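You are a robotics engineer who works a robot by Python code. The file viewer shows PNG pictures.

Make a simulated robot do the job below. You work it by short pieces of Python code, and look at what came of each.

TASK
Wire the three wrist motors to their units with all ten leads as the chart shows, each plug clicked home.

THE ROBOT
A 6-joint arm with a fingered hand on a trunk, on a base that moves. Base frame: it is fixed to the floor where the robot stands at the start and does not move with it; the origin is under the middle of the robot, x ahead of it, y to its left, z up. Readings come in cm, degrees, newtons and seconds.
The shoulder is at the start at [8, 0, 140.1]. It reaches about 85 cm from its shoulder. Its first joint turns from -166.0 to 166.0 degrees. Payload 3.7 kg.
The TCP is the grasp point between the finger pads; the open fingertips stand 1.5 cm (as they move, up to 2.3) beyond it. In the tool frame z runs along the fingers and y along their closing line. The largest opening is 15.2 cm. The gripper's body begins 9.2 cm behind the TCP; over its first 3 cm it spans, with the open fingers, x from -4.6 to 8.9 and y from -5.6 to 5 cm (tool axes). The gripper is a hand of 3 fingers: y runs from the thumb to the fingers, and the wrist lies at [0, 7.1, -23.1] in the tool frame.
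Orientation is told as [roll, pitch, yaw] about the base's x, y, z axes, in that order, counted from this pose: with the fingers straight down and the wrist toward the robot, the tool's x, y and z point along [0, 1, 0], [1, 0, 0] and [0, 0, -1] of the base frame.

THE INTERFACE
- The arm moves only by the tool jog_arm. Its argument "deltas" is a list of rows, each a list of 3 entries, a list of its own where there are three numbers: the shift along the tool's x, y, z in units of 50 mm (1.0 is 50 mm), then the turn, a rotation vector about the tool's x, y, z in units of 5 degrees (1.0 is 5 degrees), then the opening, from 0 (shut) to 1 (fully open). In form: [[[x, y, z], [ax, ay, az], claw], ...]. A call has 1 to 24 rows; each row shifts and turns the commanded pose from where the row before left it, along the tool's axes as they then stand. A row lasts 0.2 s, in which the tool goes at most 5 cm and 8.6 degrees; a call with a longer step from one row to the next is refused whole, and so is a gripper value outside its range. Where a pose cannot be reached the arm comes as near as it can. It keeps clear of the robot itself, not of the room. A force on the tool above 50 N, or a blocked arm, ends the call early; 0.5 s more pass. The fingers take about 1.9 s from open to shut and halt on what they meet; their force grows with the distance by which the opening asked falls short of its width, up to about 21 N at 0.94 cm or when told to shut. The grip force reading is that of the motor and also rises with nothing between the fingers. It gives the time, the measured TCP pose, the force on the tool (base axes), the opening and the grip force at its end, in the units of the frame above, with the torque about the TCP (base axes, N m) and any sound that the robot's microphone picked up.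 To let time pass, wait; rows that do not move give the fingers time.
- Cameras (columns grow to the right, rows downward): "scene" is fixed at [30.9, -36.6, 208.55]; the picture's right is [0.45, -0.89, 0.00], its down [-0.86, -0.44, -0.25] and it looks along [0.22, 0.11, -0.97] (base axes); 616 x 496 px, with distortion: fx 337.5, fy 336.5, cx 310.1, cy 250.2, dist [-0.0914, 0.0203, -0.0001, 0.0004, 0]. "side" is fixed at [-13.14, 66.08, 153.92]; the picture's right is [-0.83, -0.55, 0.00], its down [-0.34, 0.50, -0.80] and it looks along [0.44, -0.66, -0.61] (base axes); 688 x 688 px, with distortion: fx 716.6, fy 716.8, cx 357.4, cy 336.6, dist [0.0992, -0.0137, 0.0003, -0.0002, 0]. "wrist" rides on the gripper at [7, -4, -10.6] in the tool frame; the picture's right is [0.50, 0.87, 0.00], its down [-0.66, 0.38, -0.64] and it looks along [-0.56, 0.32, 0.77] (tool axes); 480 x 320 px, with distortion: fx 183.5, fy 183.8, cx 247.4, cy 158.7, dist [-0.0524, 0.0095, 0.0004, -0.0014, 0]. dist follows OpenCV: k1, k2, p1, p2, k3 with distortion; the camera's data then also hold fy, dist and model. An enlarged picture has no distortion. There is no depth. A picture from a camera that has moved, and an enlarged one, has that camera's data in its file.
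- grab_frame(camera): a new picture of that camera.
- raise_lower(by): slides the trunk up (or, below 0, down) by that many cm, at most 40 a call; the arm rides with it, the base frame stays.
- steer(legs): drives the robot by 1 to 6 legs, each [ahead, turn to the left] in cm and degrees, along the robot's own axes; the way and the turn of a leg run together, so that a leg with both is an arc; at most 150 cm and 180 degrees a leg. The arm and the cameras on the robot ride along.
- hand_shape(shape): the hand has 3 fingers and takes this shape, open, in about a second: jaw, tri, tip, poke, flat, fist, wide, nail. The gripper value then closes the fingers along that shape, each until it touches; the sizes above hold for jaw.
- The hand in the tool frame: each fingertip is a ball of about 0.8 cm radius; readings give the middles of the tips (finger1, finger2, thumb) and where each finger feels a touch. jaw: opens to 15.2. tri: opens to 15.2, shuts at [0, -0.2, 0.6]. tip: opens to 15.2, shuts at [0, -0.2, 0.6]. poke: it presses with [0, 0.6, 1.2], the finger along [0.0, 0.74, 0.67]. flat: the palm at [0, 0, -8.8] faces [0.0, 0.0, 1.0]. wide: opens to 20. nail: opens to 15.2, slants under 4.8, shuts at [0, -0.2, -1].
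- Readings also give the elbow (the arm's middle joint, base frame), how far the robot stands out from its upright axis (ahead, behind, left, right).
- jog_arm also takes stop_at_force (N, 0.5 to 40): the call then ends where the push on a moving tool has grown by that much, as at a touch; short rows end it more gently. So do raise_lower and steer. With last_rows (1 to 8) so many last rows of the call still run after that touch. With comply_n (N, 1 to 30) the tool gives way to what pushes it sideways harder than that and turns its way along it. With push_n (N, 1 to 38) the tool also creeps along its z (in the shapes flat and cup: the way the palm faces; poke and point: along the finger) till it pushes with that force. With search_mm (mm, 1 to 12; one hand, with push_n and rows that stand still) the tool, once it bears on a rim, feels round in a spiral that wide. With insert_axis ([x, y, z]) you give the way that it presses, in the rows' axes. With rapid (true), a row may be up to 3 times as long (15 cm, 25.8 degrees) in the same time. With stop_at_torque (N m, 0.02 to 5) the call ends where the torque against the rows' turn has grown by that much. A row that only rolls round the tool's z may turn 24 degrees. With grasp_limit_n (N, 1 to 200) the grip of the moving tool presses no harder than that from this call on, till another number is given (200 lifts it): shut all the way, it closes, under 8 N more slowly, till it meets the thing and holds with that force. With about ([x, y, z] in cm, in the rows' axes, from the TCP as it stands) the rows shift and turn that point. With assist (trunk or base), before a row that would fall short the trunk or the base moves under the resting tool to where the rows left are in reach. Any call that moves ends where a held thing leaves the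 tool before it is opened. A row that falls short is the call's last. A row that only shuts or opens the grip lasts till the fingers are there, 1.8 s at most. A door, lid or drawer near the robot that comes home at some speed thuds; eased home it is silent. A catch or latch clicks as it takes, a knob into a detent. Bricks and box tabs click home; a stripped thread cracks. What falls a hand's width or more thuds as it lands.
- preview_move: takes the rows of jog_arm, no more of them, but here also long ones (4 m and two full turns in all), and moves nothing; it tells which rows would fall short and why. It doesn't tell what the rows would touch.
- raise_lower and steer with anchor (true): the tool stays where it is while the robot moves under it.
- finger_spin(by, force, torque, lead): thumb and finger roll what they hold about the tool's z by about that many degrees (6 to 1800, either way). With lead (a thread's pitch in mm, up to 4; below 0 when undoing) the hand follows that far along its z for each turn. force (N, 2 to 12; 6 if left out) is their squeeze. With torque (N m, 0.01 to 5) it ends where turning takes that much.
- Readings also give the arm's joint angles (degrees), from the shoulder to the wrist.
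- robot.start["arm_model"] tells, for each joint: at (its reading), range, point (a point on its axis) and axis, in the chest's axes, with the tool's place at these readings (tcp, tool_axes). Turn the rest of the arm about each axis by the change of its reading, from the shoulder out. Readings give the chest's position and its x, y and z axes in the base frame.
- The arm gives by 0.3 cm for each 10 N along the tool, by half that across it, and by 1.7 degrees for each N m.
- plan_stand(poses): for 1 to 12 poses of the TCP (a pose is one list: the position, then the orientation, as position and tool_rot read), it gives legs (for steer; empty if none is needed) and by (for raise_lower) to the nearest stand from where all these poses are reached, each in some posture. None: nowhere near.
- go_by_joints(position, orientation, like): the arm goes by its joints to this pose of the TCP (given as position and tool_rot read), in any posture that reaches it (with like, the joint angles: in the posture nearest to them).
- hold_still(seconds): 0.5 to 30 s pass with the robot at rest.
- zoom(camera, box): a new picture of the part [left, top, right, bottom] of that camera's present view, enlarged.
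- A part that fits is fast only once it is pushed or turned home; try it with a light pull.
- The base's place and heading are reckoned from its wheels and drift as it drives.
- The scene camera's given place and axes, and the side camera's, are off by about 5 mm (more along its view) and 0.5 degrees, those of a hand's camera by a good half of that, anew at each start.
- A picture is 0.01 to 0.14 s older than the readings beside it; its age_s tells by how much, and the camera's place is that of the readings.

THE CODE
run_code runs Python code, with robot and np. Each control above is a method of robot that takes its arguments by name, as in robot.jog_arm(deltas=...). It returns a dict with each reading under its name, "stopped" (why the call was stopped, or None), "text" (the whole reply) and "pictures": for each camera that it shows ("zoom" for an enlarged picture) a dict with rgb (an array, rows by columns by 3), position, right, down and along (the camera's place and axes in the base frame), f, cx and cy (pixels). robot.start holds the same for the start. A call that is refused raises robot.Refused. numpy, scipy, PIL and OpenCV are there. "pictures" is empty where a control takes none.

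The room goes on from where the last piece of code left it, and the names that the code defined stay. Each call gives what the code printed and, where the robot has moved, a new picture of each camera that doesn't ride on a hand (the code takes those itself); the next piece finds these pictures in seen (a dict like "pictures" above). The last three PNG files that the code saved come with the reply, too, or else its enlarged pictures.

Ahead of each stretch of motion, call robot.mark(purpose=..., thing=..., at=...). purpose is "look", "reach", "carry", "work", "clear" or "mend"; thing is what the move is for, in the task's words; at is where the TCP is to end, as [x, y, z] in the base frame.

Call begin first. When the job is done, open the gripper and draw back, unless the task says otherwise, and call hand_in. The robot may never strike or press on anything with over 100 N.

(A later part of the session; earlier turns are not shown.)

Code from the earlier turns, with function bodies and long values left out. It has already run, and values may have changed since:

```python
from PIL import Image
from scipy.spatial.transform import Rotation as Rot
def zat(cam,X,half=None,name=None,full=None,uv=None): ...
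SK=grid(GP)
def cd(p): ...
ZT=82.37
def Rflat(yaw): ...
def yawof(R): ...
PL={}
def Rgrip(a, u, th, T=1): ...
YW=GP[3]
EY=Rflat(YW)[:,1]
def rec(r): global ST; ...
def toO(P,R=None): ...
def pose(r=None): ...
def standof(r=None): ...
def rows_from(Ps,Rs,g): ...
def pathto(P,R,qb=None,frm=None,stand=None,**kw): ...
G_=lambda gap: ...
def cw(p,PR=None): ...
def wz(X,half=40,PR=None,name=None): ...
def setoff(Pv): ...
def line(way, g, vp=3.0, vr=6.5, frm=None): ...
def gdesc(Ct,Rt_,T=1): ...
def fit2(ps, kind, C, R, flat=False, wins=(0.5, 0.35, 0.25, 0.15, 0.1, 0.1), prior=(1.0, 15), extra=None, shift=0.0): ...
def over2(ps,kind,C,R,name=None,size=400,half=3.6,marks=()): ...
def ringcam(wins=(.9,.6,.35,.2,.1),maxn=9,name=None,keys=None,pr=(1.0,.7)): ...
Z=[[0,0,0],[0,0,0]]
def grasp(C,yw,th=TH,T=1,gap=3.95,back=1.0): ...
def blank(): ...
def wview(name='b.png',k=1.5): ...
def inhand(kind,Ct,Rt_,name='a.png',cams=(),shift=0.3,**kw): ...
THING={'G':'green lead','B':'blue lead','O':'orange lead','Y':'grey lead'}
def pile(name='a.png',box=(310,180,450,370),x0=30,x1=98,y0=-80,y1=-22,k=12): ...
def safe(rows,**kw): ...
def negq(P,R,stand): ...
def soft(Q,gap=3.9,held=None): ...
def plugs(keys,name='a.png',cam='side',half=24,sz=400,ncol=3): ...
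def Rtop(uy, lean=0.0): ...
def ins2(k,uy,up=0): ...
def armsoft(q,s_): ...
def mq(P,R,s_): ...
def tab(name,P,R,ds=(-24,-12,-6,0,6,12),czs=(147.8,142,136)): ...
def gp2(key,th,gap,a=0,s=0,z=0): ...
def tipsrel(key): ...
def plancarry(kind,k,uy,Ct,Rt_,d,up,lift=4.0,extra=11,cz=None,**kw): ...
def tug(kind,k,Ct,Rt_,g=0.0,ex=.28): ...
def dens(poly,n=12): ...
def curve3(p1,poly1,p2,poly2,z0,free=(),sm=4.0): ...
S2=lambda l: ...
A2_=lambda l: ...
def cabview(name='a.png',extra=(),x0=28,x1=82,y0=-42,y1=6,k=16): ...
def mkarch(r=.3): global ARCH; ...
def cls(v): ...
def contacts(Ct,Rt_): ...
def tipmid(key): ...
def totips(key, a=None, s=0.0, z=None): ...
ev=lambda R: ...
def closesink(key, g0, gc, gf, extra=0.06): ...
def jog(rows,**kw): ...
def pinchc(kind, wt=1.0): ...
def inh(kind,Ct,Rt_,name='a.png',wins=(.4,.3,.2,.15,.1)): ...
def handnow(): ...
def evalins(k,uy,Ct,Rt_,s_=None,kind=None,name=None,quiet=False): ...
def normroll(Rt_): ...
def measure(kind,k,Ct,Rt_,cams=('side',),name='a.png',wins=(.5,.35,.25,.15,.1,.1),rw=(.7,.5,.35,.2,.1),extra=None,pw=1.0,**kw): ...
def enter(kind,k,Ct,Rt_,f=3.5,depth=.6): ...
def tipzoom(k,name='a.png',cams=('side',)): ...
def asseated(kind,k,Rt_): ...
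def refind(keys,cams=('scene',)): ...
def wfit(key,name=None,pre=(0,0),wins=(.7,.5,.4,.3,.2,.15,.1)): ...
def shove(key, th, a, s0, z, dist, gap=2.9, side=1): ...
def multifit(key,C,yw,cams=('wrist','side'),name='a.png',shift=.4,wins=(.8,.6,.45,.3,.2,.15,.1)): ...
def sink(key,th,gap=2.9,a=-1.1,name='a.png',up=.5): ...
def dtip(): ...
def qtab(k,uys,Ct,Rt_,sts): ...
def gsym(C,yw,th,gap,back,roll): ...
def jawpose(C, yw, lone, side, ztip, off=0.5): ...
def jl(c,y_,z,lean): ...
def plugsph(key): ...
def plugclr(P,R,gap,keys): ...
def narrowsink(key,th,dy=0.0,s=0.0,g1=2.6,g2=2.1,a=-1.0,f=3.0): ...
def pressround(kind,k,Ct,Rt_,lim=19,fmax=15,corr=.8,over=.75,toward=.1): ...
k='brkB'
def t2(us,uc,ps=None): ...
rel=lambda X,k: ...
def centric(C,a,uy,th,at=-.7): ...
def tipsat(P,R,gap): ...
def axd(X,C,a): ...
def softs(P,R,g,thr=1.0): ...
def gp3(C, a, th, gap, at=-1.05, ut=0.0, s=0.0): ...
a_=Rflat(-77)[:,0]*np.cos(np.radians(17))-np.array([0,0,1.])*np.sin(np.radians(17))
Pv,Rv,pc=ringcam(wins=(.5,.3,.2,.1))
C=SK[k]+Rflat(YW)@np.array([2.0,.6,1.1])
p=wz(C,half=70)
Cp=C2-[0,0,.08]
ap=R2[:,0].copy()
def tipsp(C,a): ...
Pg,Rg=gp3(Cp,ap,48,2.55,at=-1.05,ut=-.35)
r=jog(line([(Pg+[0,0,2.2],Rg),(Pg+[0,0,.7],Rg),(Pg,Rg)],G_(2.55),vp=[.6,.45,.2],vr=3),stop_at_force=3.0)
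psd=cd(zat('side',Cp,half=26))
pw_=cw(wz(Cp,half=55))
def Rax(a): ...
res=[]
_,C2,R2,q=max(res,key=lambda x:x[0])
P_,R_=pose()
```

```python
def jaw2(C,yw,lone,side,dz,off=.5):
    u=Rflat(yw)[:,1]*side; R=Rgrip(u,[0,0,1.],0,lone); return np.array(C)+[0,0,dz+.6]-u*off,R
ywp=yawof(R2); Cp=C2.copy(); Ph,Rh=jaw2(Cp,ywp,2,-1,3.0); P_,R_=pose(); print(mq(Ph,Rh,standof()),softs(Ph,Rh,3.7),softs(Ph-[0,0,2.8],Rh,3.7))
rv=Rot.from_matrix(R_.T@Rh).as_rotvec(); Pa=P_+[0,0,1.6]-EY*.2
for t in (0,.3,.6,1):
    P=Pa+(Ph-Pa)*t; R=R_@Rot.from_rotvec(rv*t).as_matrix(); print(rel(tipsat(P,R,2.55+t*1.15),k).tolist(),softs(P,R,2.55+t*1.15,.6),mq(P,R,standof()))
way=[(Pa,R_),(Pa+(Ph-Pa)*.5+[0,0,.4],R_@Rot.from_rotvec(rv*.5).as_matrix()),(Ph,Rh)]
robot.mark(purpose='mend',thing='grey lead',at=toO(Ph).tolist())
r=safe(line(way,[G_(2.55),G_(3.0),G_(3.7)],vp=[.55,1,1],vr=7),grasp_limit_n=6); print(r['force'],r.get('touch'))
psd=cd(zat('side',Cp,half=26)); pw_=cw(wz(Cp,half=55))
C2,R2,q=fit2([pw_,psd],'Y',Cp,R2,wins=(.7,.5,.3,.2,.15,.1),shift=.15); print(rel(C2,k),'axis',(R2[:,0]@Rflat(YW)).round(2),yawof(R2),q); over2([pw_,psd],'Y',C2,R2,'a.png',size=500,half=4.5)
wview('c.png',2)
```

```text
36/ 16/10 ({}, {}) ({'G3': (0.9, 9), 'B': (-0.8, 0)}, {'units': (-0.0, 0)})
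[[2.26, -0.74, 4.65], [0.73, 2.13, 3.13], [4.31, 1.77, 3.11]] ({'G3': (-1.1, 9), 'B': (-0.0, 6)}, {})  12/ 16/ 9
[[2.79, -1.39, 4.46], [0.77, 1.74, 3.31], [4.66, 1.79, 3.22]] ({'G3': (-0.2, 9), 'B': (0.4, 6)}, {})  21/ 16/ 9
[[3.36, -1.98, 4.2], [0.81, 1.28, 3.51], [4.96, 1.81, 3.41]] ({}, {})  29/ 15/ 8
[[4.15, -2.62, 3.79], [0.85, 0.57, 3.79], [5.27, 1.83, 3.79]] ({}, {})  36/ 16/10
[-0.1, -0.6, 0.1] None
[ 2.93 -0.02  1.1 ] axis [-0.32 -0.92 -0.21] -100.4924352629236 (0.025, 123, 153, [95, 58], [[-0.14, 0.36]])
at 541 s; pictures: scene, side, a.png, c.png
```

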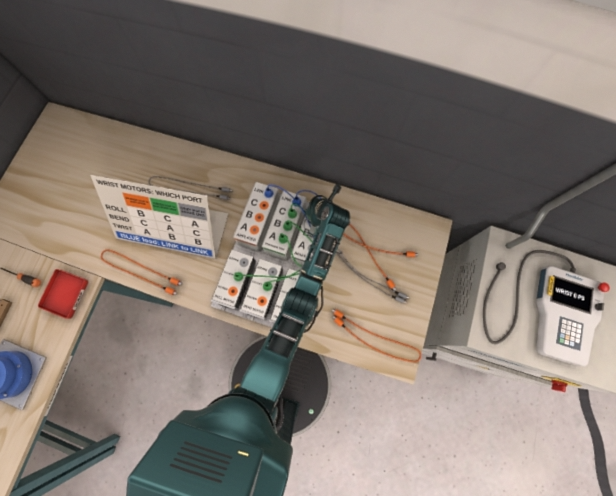

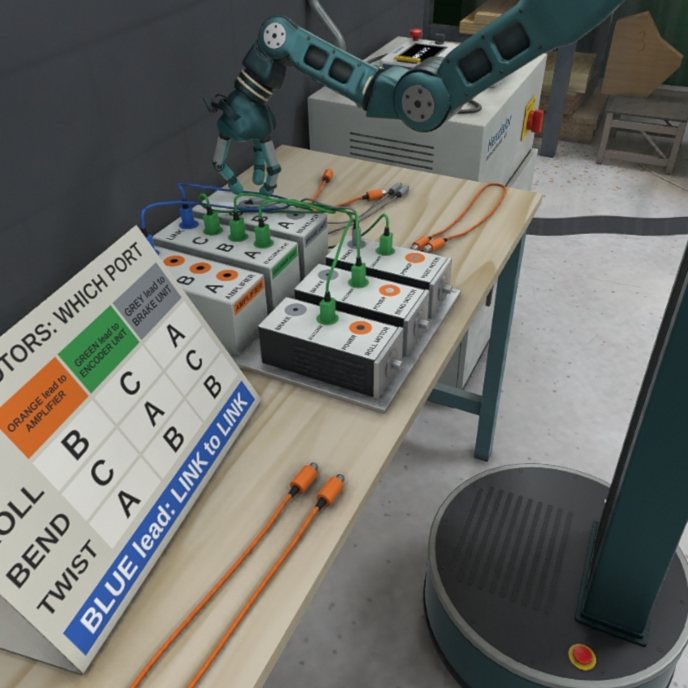

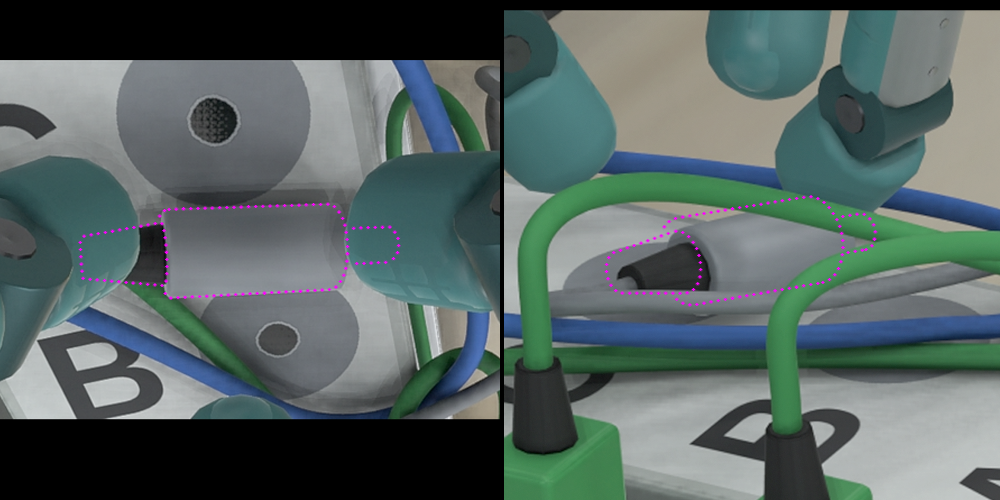

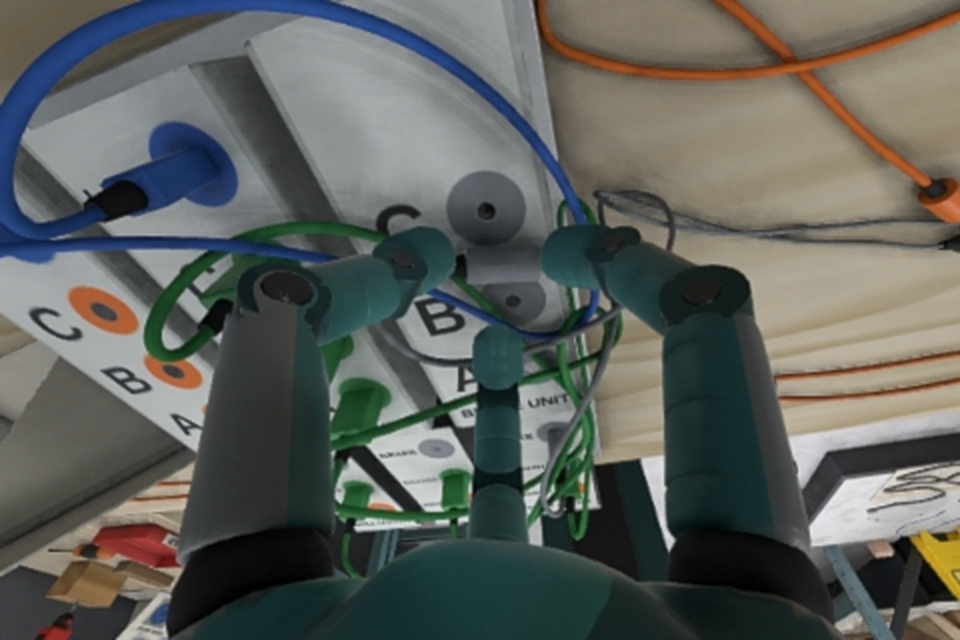

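```python
d=C2-pw_['position']; Cf,Rf,q=fit2([pw_,psd],'Y',C2+d/d[2]*-.25,R2,wins=(.3,.2,.15,.1),shift=.04); print(rel(Cf,k),(Rf[:,0]@Rflat(YW)).round(2),yawof(Rf),q)
Cp=Cf.copy(); Cp[2]=SK[k][2]+1.0; ywp=yawof(Rf); Pg,Rg=jaw2(Cp,ywp,2,-1,0.0,off=.6)
r=jog(line([(Pg+[0,0,1.2],Rg),(Pg,Rg)],G_(3.7),vp=[.8,.3],vr=3),stop_at_force=2.5); print(tipsp(Cf,Rf[:,0]),r['force'],r.get('touch'))
P_,R_=pose()
if P_[2]-Pg[2]<.25:
    r=jog([Z+[G_(3.15)],Z+[G_(2.6)],Z+[G_(2.1)]]+[Z+[G_(2.1)]]*2,grasp_limit_n=7); GRIP=G_(2.1); print(tipsp(Cf,Rf[:,0]),r['force'],r.get('touch'),r['finger_gap'],r['finger_force'])
p=wz(Cp,half=70); Image.fromarray(p['rgb']).resize((960,640),Image.LANCZOS).save('b.png'); zat('side',Cp,half=30,name='a.png')
```

```text
[2.75 0.09 0.75] [-0.32 -0.91 -0.26] -101.2572824870665 (0.032, 100, 152, [85, 67], [[0.05, -0.01]])
[[2.21, 1.92, 0.91], [-0.02, -2.12, 0.43], [-2.41, 1.94, -0.21]] [0.3, -0.2, -0.2] None
[[1.19, 1.45, 0.92], [-0.06, -1.33, 0.48], [-1.51, 1.43, 0.09]] [-0.7, -0.9, 0.5] [[0.84, 1.18, 0.61], [-1.13, 0.63, 0.45], [-0.55, -1.43, 0.52]] 2.36 5.2
at 544 s; pictures: scene, side, b.png, a.png
```

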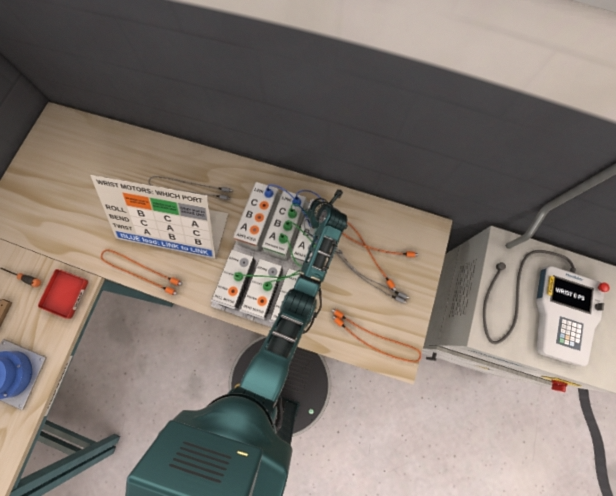

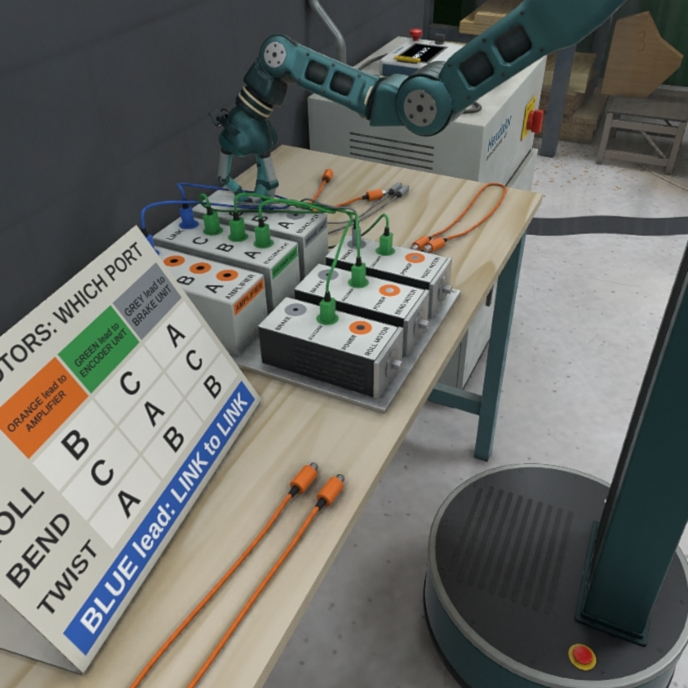

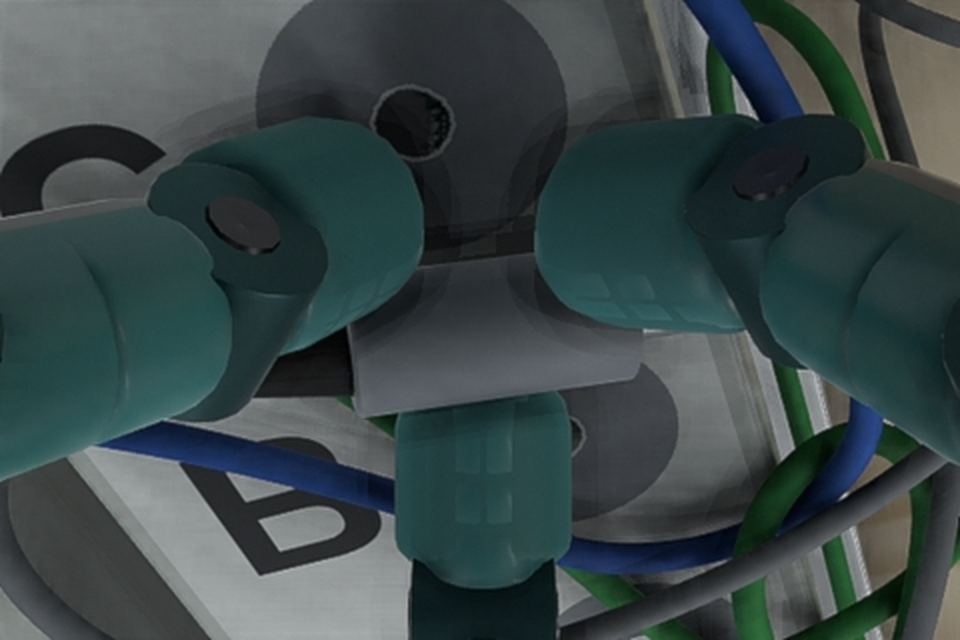

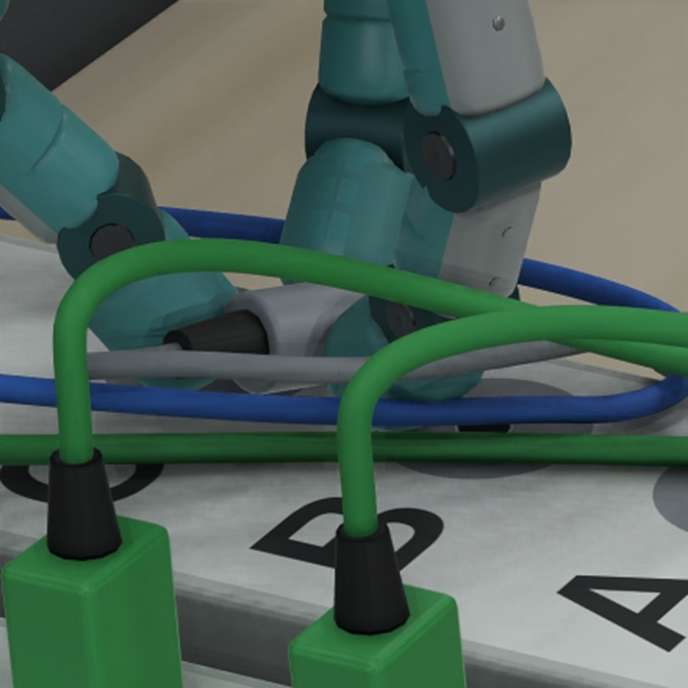

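```python
P_,R_=pose(); Cj=R_.T@(Cp-P_)
def jp(c,y_,lean=0):
    P,R=jaw2(np.array(c,float),y_,2,-1,0.0,off=.6); pv=np.array(c,float); Rr=Rot.from_rotvec(Rflat(y_)[:,0]*np.radians(lean)).as_matrix(); return pv+Rr@(P-pv),Rr@R
y0=ywp%360
way=[jp(Cp+[0,0,1.2],y0),jp(Cp+[0,-.5,3.6],y0),jp([66,-29,98.5],y0),jp([63,-38,95.5],y0-2),jp([58,-49,89],y0-4),jp([53.5,-57.5,ZT+2.8],y0-6),jp([52.8,-59.5,ZT+1.7],y0-7)]
print([mq(P,R,standof()) for P,R in way],[negq(P,R,standof())[4:].round() for P,R in way[-2:]])
robot.mark(purpose='mend',thing='grey lead',at=toO(way[-1][0]).tolist())
r=safe(line(way[:2],0.0,vp=[.6,1.2])); print(r['force'],r.get('touch'),r['finger_force'])
if all(t is not None for t in r['touch']):
    r=safe(line(way[2:],0.0,vp=[2,2.5,2.6,2.3,1.2])); print(r['force'],r.get('touch'),r['finger_force'])
pile('a.png',x0=38,x1=90,y0=-72,y1=-20,k=16); wview('b.png',2)
```

```text
[' 36/ 16/ 9', ' 34/ 16/ 9', ' 30/ 16/ 9', ' 27/ 17/11', ' 29/ 18/15', ' 31/ 17/19', ' 33/ 15/20'] [array([ 40., -84.,  97.]), array([ 40., -82.,  93.])]
[-0.5, -0.2, -0.3] [[0.74, 0.91, 0.94], [-1.13, 0.57, 0.61], [-0.55, -1.33, 0.37]] 5.0
[0.1, 0.6, -0.4] [[0.94, 1.01, 1.19], [-1.1, 0.44, 0.61], [-0.45, -1.25, 0.39]] 5.8
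at 551 s; pictures: scene, side, a.png, b.png
```

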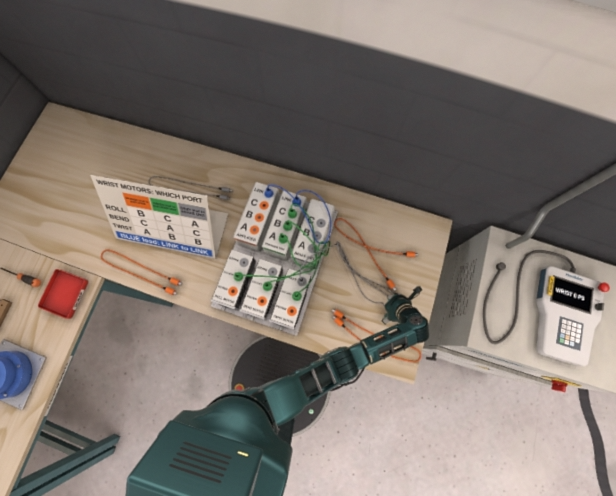

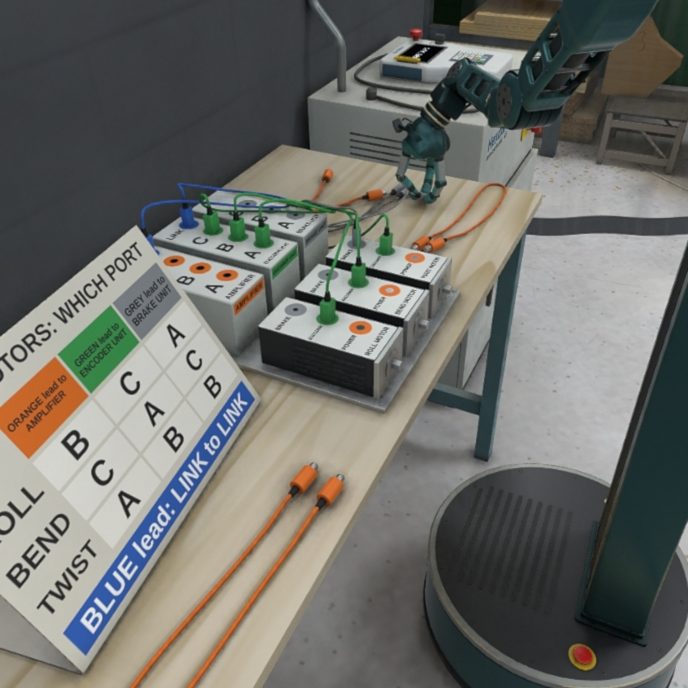

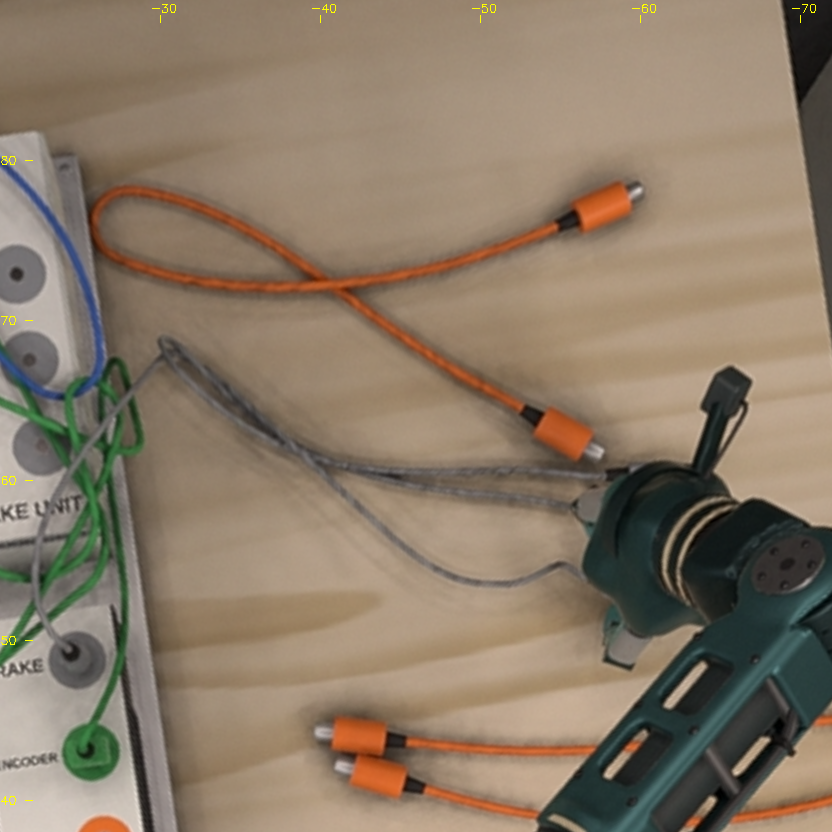

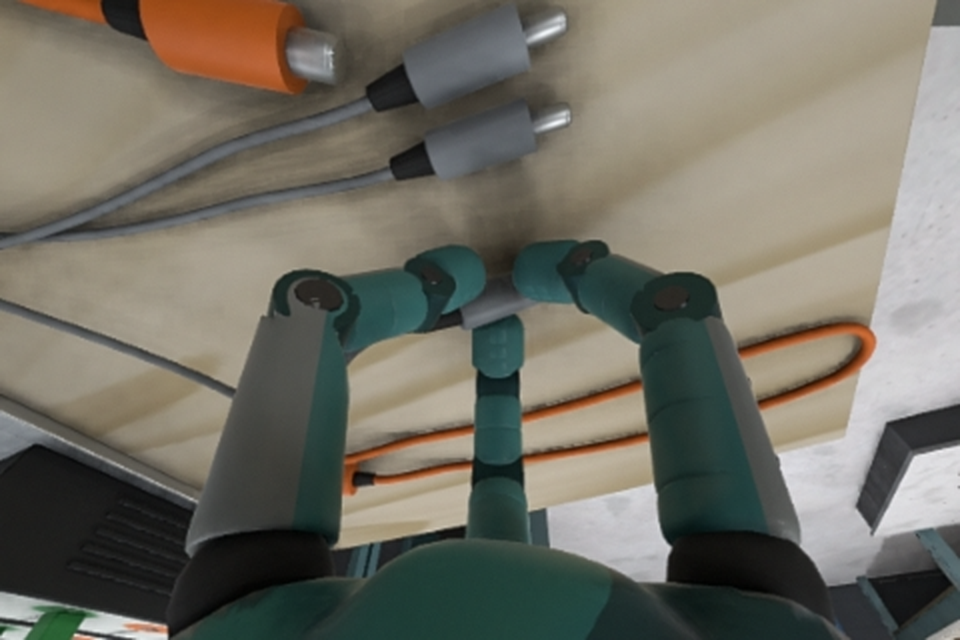

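```python
P_,R_=pose(); Pd=P_+[-1.6,-.3,0]
r=jog(line([(Pd,R_)],0.0,vp=.9))
r=jog(line([(Pd-[0,0,1.0],R_)],0.0,vp=.2),stop_at_force=1.8); P_,R_=pose(); print((P_+np.array(ST['fingertips'])@R_.T)[:,2]-ZT,r['force'])
r=jog(line([(P_+[0,0,.1],R_),(P_+[0,0,.2],R_),(P_+[0,0,.4],R_),(P_+[0,0,3.0],R_)],[G_(2.7),G_(3.1),G_(3.6),G_(3.6)],vp=[1,1,1,1.4]))
PL['Y1b']=('Y',np.array([51.2,-59.8,ZT+.775]),258.)
wfit('Y1b','a.png',wins=(1.2,.9,.7,.5,.3,.2,.15,.1)); print(PL['Y1b']); wview('b.png',2); pile('c.png',x0=38,x1=90,y0=-72,y1=-20,k=16)
```

```text
STOPPED: stopped in row 5: the force on the tool changed by as much as was aske
[1.3  1.24 1.32] [0.6, 0.6, 0.8]
Y1b moved [ 0.05 -0.11  0.  ] yaw 258.0 -> -94.9 (0.046, 15, 26, [26], [])
('Y', array([ 51.25, -59.91,  83.15]), -94.91890361859579)
at 555 s; pictures: scene, side, a.png, b.png, c.png
```

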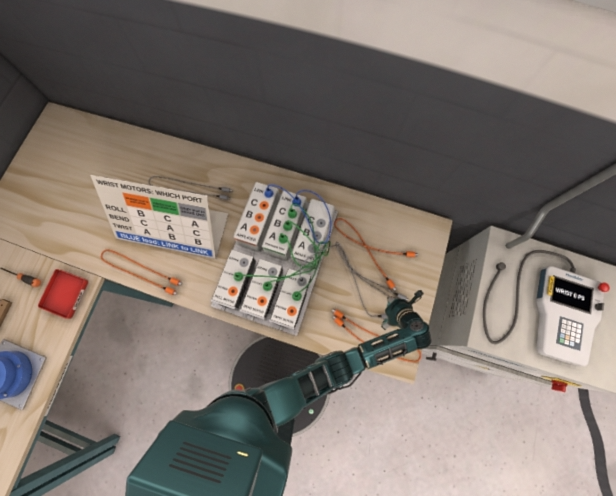

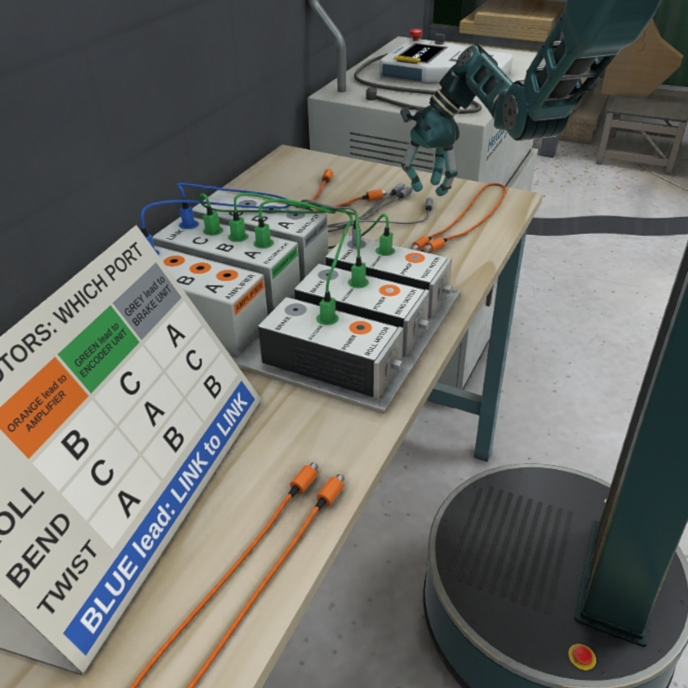

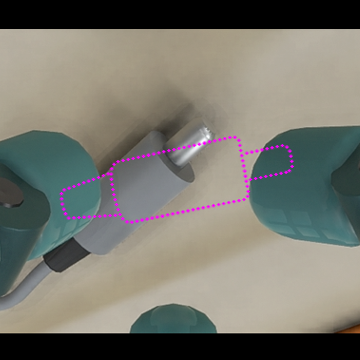

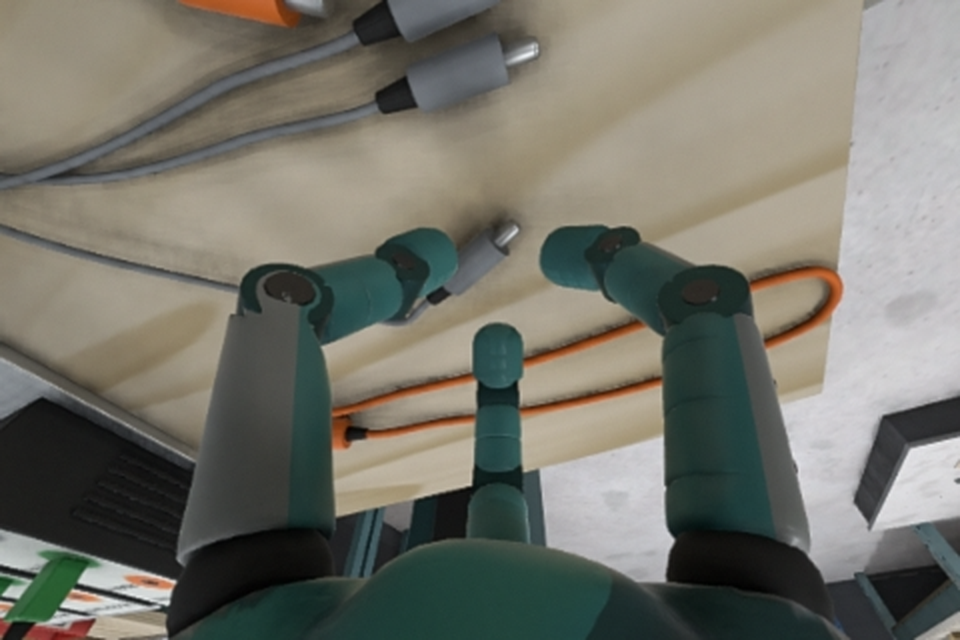

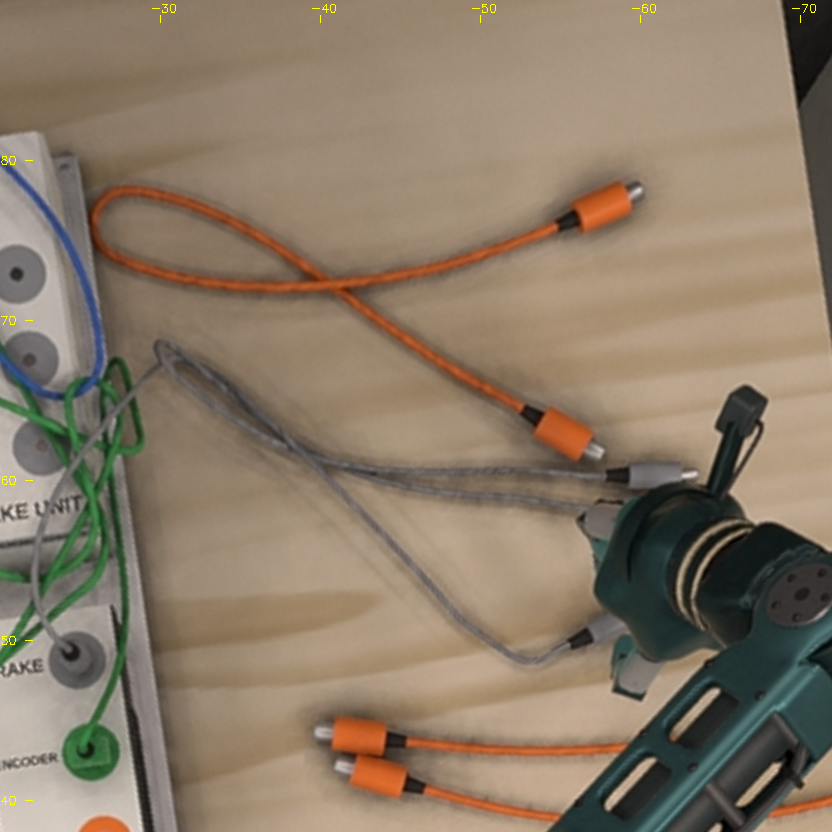

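```python
multifit('Y1b',[51.2,-58.3],-62,cams=('wrist','side'),name='a.png')
zat('scene',np.array([63,-33,86]),half=28,name='b.png')
print([mq(*gp2('Y1b',th,2.6),standof()) for th in (44,48,50)], negq(*gp2('Y1b',48,2.6),standof()))
```

```text
Y1b [ 51.26 -58.51  83.15] yaw -63.7 (0.02, 186, 204, [102, 102], [[-0.19, 0.06]])
[' 55/ 13/14', ' 56/ 12/13', ' 56/ 12/13'] [ 38.62   2.16   0.    90.69  17.43 -54.93  75.78]
at 555 s; pictures: a.png, b.png
```

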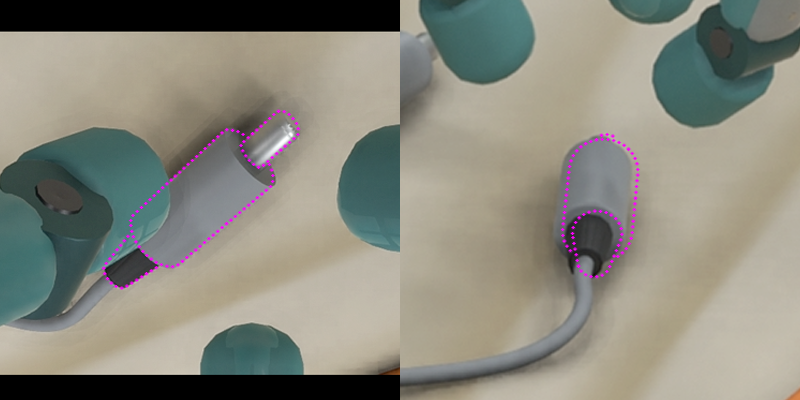

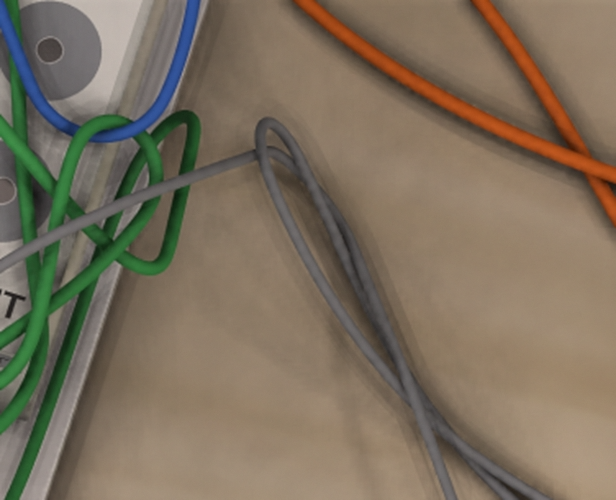

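```python
def gpr(key,th,gap,z=0.0,a=-1.0,s=0.0,roll=3.0,dy=0.0):
    kind,C,yw=PL[key]; P,R=grasp(C,yw+dy,th,1,gap,-a); P=P+Rflat(yw)@np.array([0,s,z]); pv=tipsat(P,R,gap)[1:].mean(0)
    Rr=Rot.from_rotvec(Rflat(yw+dy)[:,0]*np.radians(roll)).as_matrix(); return pv+Rr@(P-pv),Rr@R
def tohover(key,th,gap=2.6,z=1.7,others=(),hm=2.6,extra=6,go=True,**kw):
    kind=PL[key][0]; P1,R1=gpr(key,th,gap,z)
    Ps,Rs,Q=pathto(P1,R1,qb=negq(P1,R1,standof()),gap=3.0,extra=extra,hm=hm,**kw)
    cl=min(min(v[0] for v in plugclr(P,R,3.0,[key]+list(others))[0].values()) for P,R in zip(Ps,Rs)); print('plug clr',cl,'soft',soft(Q,3).min().round(1))
    if not go or cl<.1: return Ps,Rs,Q
    robot.mark(purpose='reach',thing=THING[kind],at=toO(P1-[0,0,z+.2]).tolist())
    r=safe(rows_from(Ps,Rs,G_(gap))); wfit(key,'a.png',wins=(.6,.45,.3,.2,.15,.1)); print(tipsrel(key))
tohover('Y1b',49,others=('Y2a','Y2b'))
wview('b.png',2)
```

```text
rows 9 len 3 arm clr 12.6 hand clr 1.5 margin 25.6 zmax 87 q [ 53.  31.   0.  63.  40. -89.  97.] [ 40.   1.   0.  95.  20. -55.  75.]
plug clr 1.1 soft 13.7
Y1b moved [-0.09  0.05  0.  ] yaw -63.7 -> -64.3 (0.012, 90, 102, [102], [])
[[1.17, -0.09, 5.27], [-0.98, -1.83, 2.87], [-0.93, 1.82, 2.91]]
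at 557 s; pictures: scene, side, a.png, b.png
```

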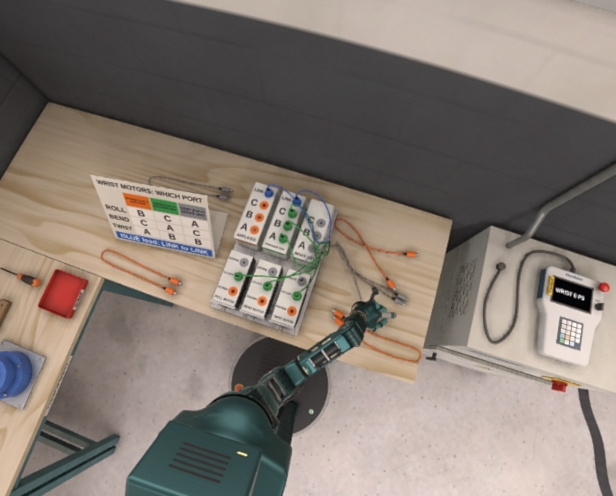

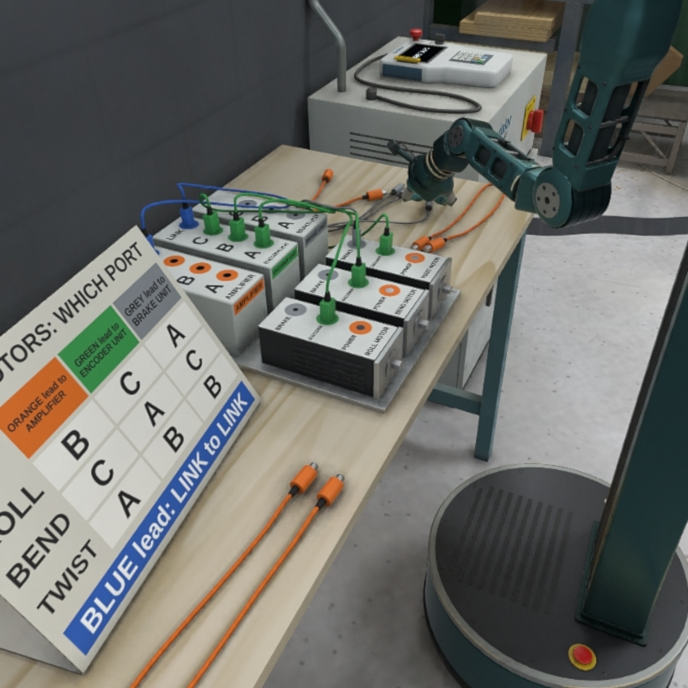

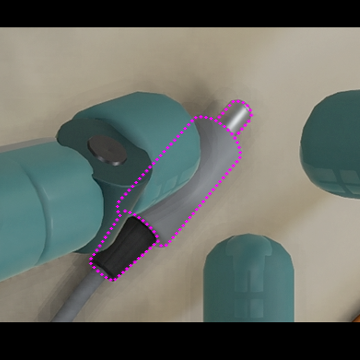

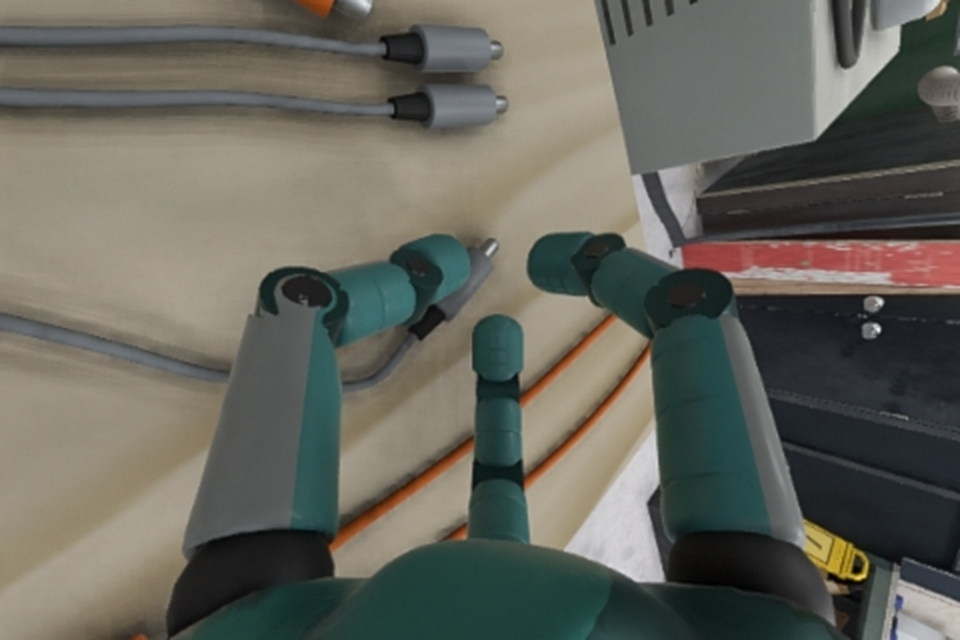

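```python
def pinchround(key,th,g1=2.6,g2=2.1,gc=1.35,lim=8.5,a=-1.05,pre=.2,s=0.0,roll=3.0,dy=0.0):
    global GRIP
    gp=lambda g,z:gpr(key,th,g,z,a,s,roll,dy)
    r=jog(line([gp(g1,.6),gp(g1,.25)],G_(g1),vp=[.6,.35]),stop_at_force=2.5)
    if r['stopped']: print('early',tipsrel(key),r['force'],r.get('touch')); return False
    r=jog(line([gp(g2,.15),gp(g2,-.75)],G_(g2),vp=[.3,.12]),stop_at_force=2.5); t=np.array(tipsrel(key)); print(t.tolist(),r['force'],r.get('touch'),dtip())
    if t[1:,2].mean()>1.2: return False
    R_=pose()[1]; dn=lambda z:[(R_.T@np.array([0,0,-z])/5).tolist(),[0,0,0]]
    r=jog([dn(pre)+[G_(g2)],Z+[G_(g2)],dn(.07)+[G_(gc)]]+[Z+[G_(gc)]]*4,grasp_limit_n=lim); GRIP=G_(gc)
    print(tipsrel(key),r.get('mean force'),r.get('touch'),r['finger_gap'],r['finger_force'],dtip()); return True
pinchround('Y1b',49); blank()
```

```text
STOPPED: stopped in row 6: the force on the tool changed by as much as was aske
[[0.49, -0.24, 3.04], [-1.18, -1.59, 1.09], [-1.13, 1.17, 1.16]] [1.1, -0.1, 1.2] [None, [-1.22, 0.12, 0.58], [-0.52, -1.22, 0.64]] 2.76
[[0.32, -0.26, 2.64], [-1.15, -1.62, 0.93], [-1.04, 1.22, 1.02]] [0.51, 0.28, 0.74] [None, [-1.08, 0.2, 0.48], [-0.35, -1.11, 0.61]] 1.79 3.7 2.84
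at 561 s; pictures: scene, side, a.png
```

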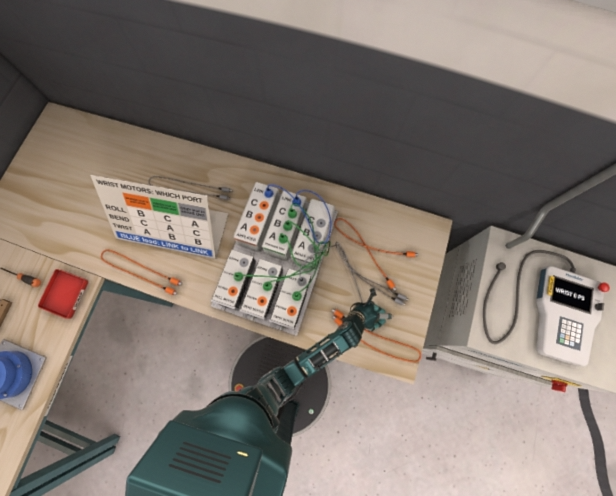

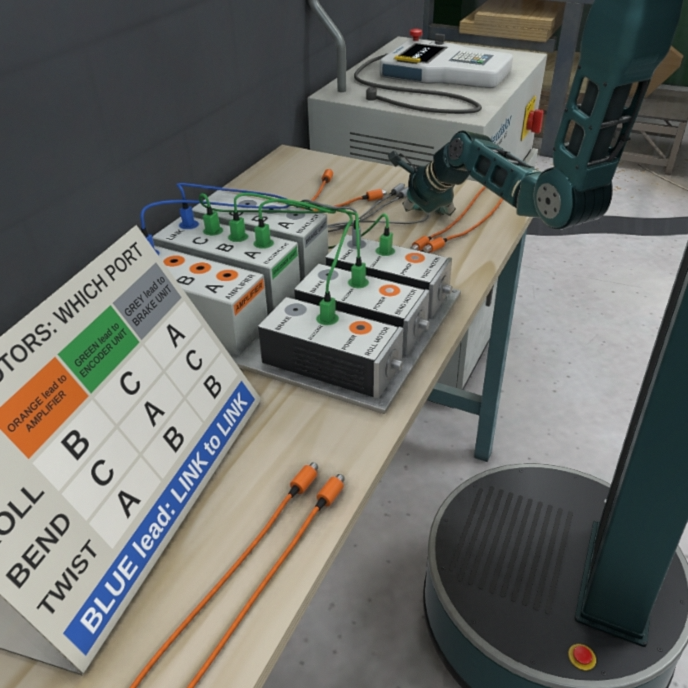

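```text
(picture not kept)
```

```python
P_,R_=pose(); r=jog(line([(P_-[0,0,.36],R_)],0.0,vp=.12),stop_at_force=6.5); print(tipsrel('Y1b'),r['force'],r.get('touch'),r['finger_force'],dtip())
def liftcheck(key,h=1.8,s=0.0):
    P_,R_=pose(); kind,C,yw=PL[key]; m=np.array(tipsrel(key))[1:].mean(0); Ct=R_.T@(C+Rflat(yw)[:,1]*m[1]-P_); Rt_=R_.T@Rflat(yw)
    r=jog(line([(P_+[0,0,h],R_)],0.0,vp=.6)); print(r['force'],r['finger_gap'],r['finger_force'],dtip())
    Ct,Rt_=inh(kind,Ct,Rt_,'a.png'); print(gdesc(Ct,Rt_)); return Ct,Rt_
robot.mark(purpose='carry',thing='grey lead',at=toO(SK['brkB']+[0,0,6]).tolist())
Ct,Rt_=liftcheck('Y1b')
```

```text
[[-0.31, -0.23, 2.37], [-1.1, -1.36, 0.9], [-1.02, 1.31, 1.0]] [-0.6, -0.2, 5.0] [None, [-1.2, 0.24, 0.48], [-0.29, -1.14, 0.6]] 8.4 2.67
[-0.3, -0.6, -0.4] 1.94 3.7 2.76
in hand [-0.26 -0.19  1.44] (0.014, 88, 101, [101], []) theta 48.9 side -1.6 roll -7.6 tips(a,s,u) [[0.31, -0.27, 1.87], [-1.04, -1.41, -0.0], [-0.94, 1.32, 0.4]]
1.94 3.7 [None, ([-1.07, -0.74, 0.19], 15), ([-0.91, 0.74, 0.13], 10)]
theta 48.9 side -1.6 roll 1.4 tips(a,s,u) [[0.31, 0.03, 1.89], [-1.04, -1.39, 0.22], [-0.94, 1.37, 0.19]]
at 564 s; pictures: scene, side, a.png
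```

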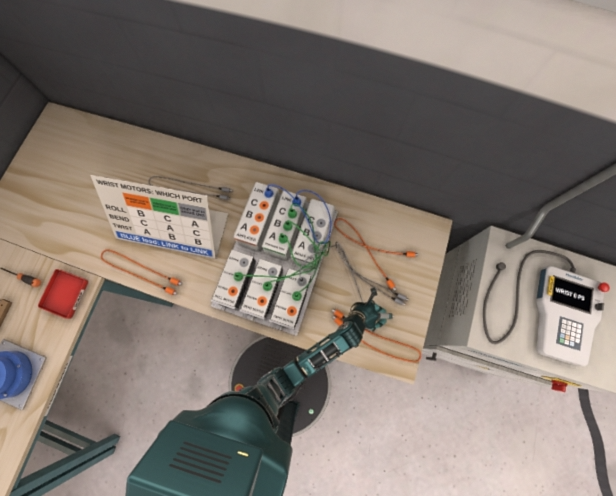

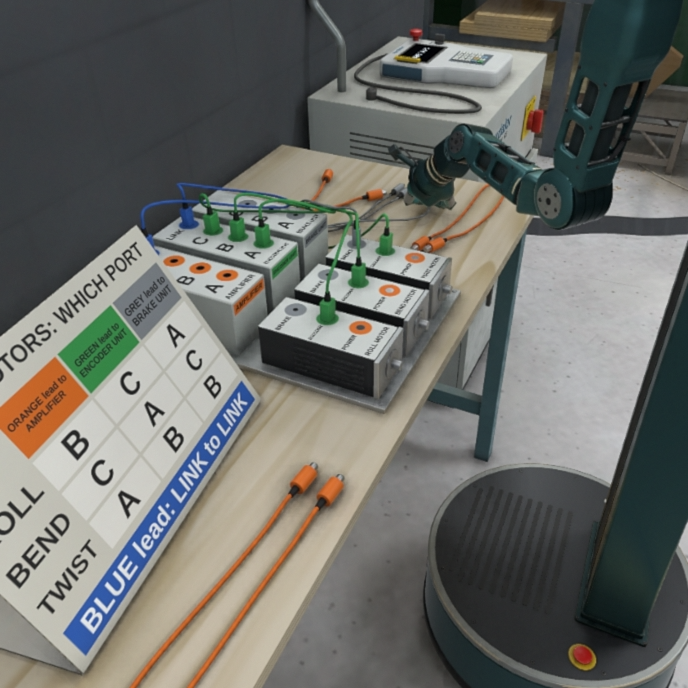

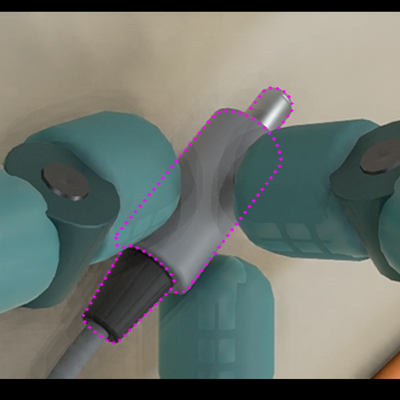

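```python
GRIP=G_(.3)
PAD=3.5
pre,rows,Ps,Rs,Q=plancarry('Y','brkB',268,Ct,Rt_,0,5.5,lift=1.5,extra=7,vp=2.4,vr=6)
PAD=2.0
r=safe(pre+rows,grasp_limit_n=11.5); print(r['force'],r['finger_gap'],r['finger_force'],dtip(),r.get('touch'))
wview('b.png',2)
if not r['stopped']:
    Ct,Rt_=inhand('Y',Ct,Rt_,wins=(.6,.45,.3,.2,.15,.1),extra=pinchc('Y',3)); Rt_=normroll(Rt_)
    Ct,Rt_=measure('Y','brkB',Ct,Rt_,name='a.png'); zat('scene',SK['brkB']+[0,-4,3],half=45,name='c.png')
```

```text
rows 19 len 41 arm clr 12.9 hand clr 2.6 margin 23.3 zmax 102 q [ 40.   0.   0.  97.  19. -57.  76.] [ 22.  40.   0.  64.  64. -80. 149.]
[[  0  51 -58  87  54 -50  98  40   0  97  19 -57  76  14  15  14  15]
 [  2  53 -55  88  56 -49 100  38   4  99  22 -65  84  14  14  14  14]
 [  4  55 -52  90  59 -48 102  36  10  99  26 -74  95  13  13  13  13]
 [  6  57 -49  92  62 -47 104  34  16  97  31 -80 105  13  12  13  12]
 [  8  59 -45  94  65 -46 106  32  22  93  36 -85 115  13  12  13  12]
 [ 10  61 -41  97  67 -45 108  31  27  88  42 -88 124  13  10  13  10]
 [ 12  63 -38  99  69 -43 109  29  32  83  47 -88 132  12   9  12   9]
 [ 14  64 -34 101  71 -40 110  28  36  77  53 -87 139  12   7  12   7]
 [ 16  65 -30 102  73 -37 110  25  39  71  58 -84 144  12   5  12   5]
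 [ 18  65 -25 102  73 -34 108  22  40  65  63 -81 148  11   4  11   4]]
[-0.2, 0.6, 0.1] 1.69 5.1 2.76 [None, [-1.14, 0.14, 0.5], [-0.29, -0.94, 0.64]]
in hand [-0.22 -0.17  1.49] (0.015, 87, 100, [100], []) theta 48.4 side -1.1 roll 6.0 tips(a,s,u) [[-0.26, 0.14, 1.75], [-1.1, -1.37, 0.34], [-1.01, 1.38, 0.09]]
rings {'brkC': 72, 'brkB': 38, 'brkA': 32, 'encC': 48, 'encL': 60, 'encB': 36, 'encA': 30} res 0.007 seen-read [0.01 0.15 0.07] rot [ 0.21 -0.06 -0.54]
(0.014, 190, 212, [96, 116], [[0.0, 0.0]])
tip-socket (rig) [-0.06  0.02  5.47] lean -0.1 -0.9 u yaw 87.4
theta 47.9 side -1.4 roll 1.3 tips(a,s,u) [[-0.29, 0.03, 1.83], [-1.15, -1.35, 0.31], [-1.05, 1.41, 0.28]] 5.1
at 568 s; pictures: scene, side, b.png, a.png, c.png
```

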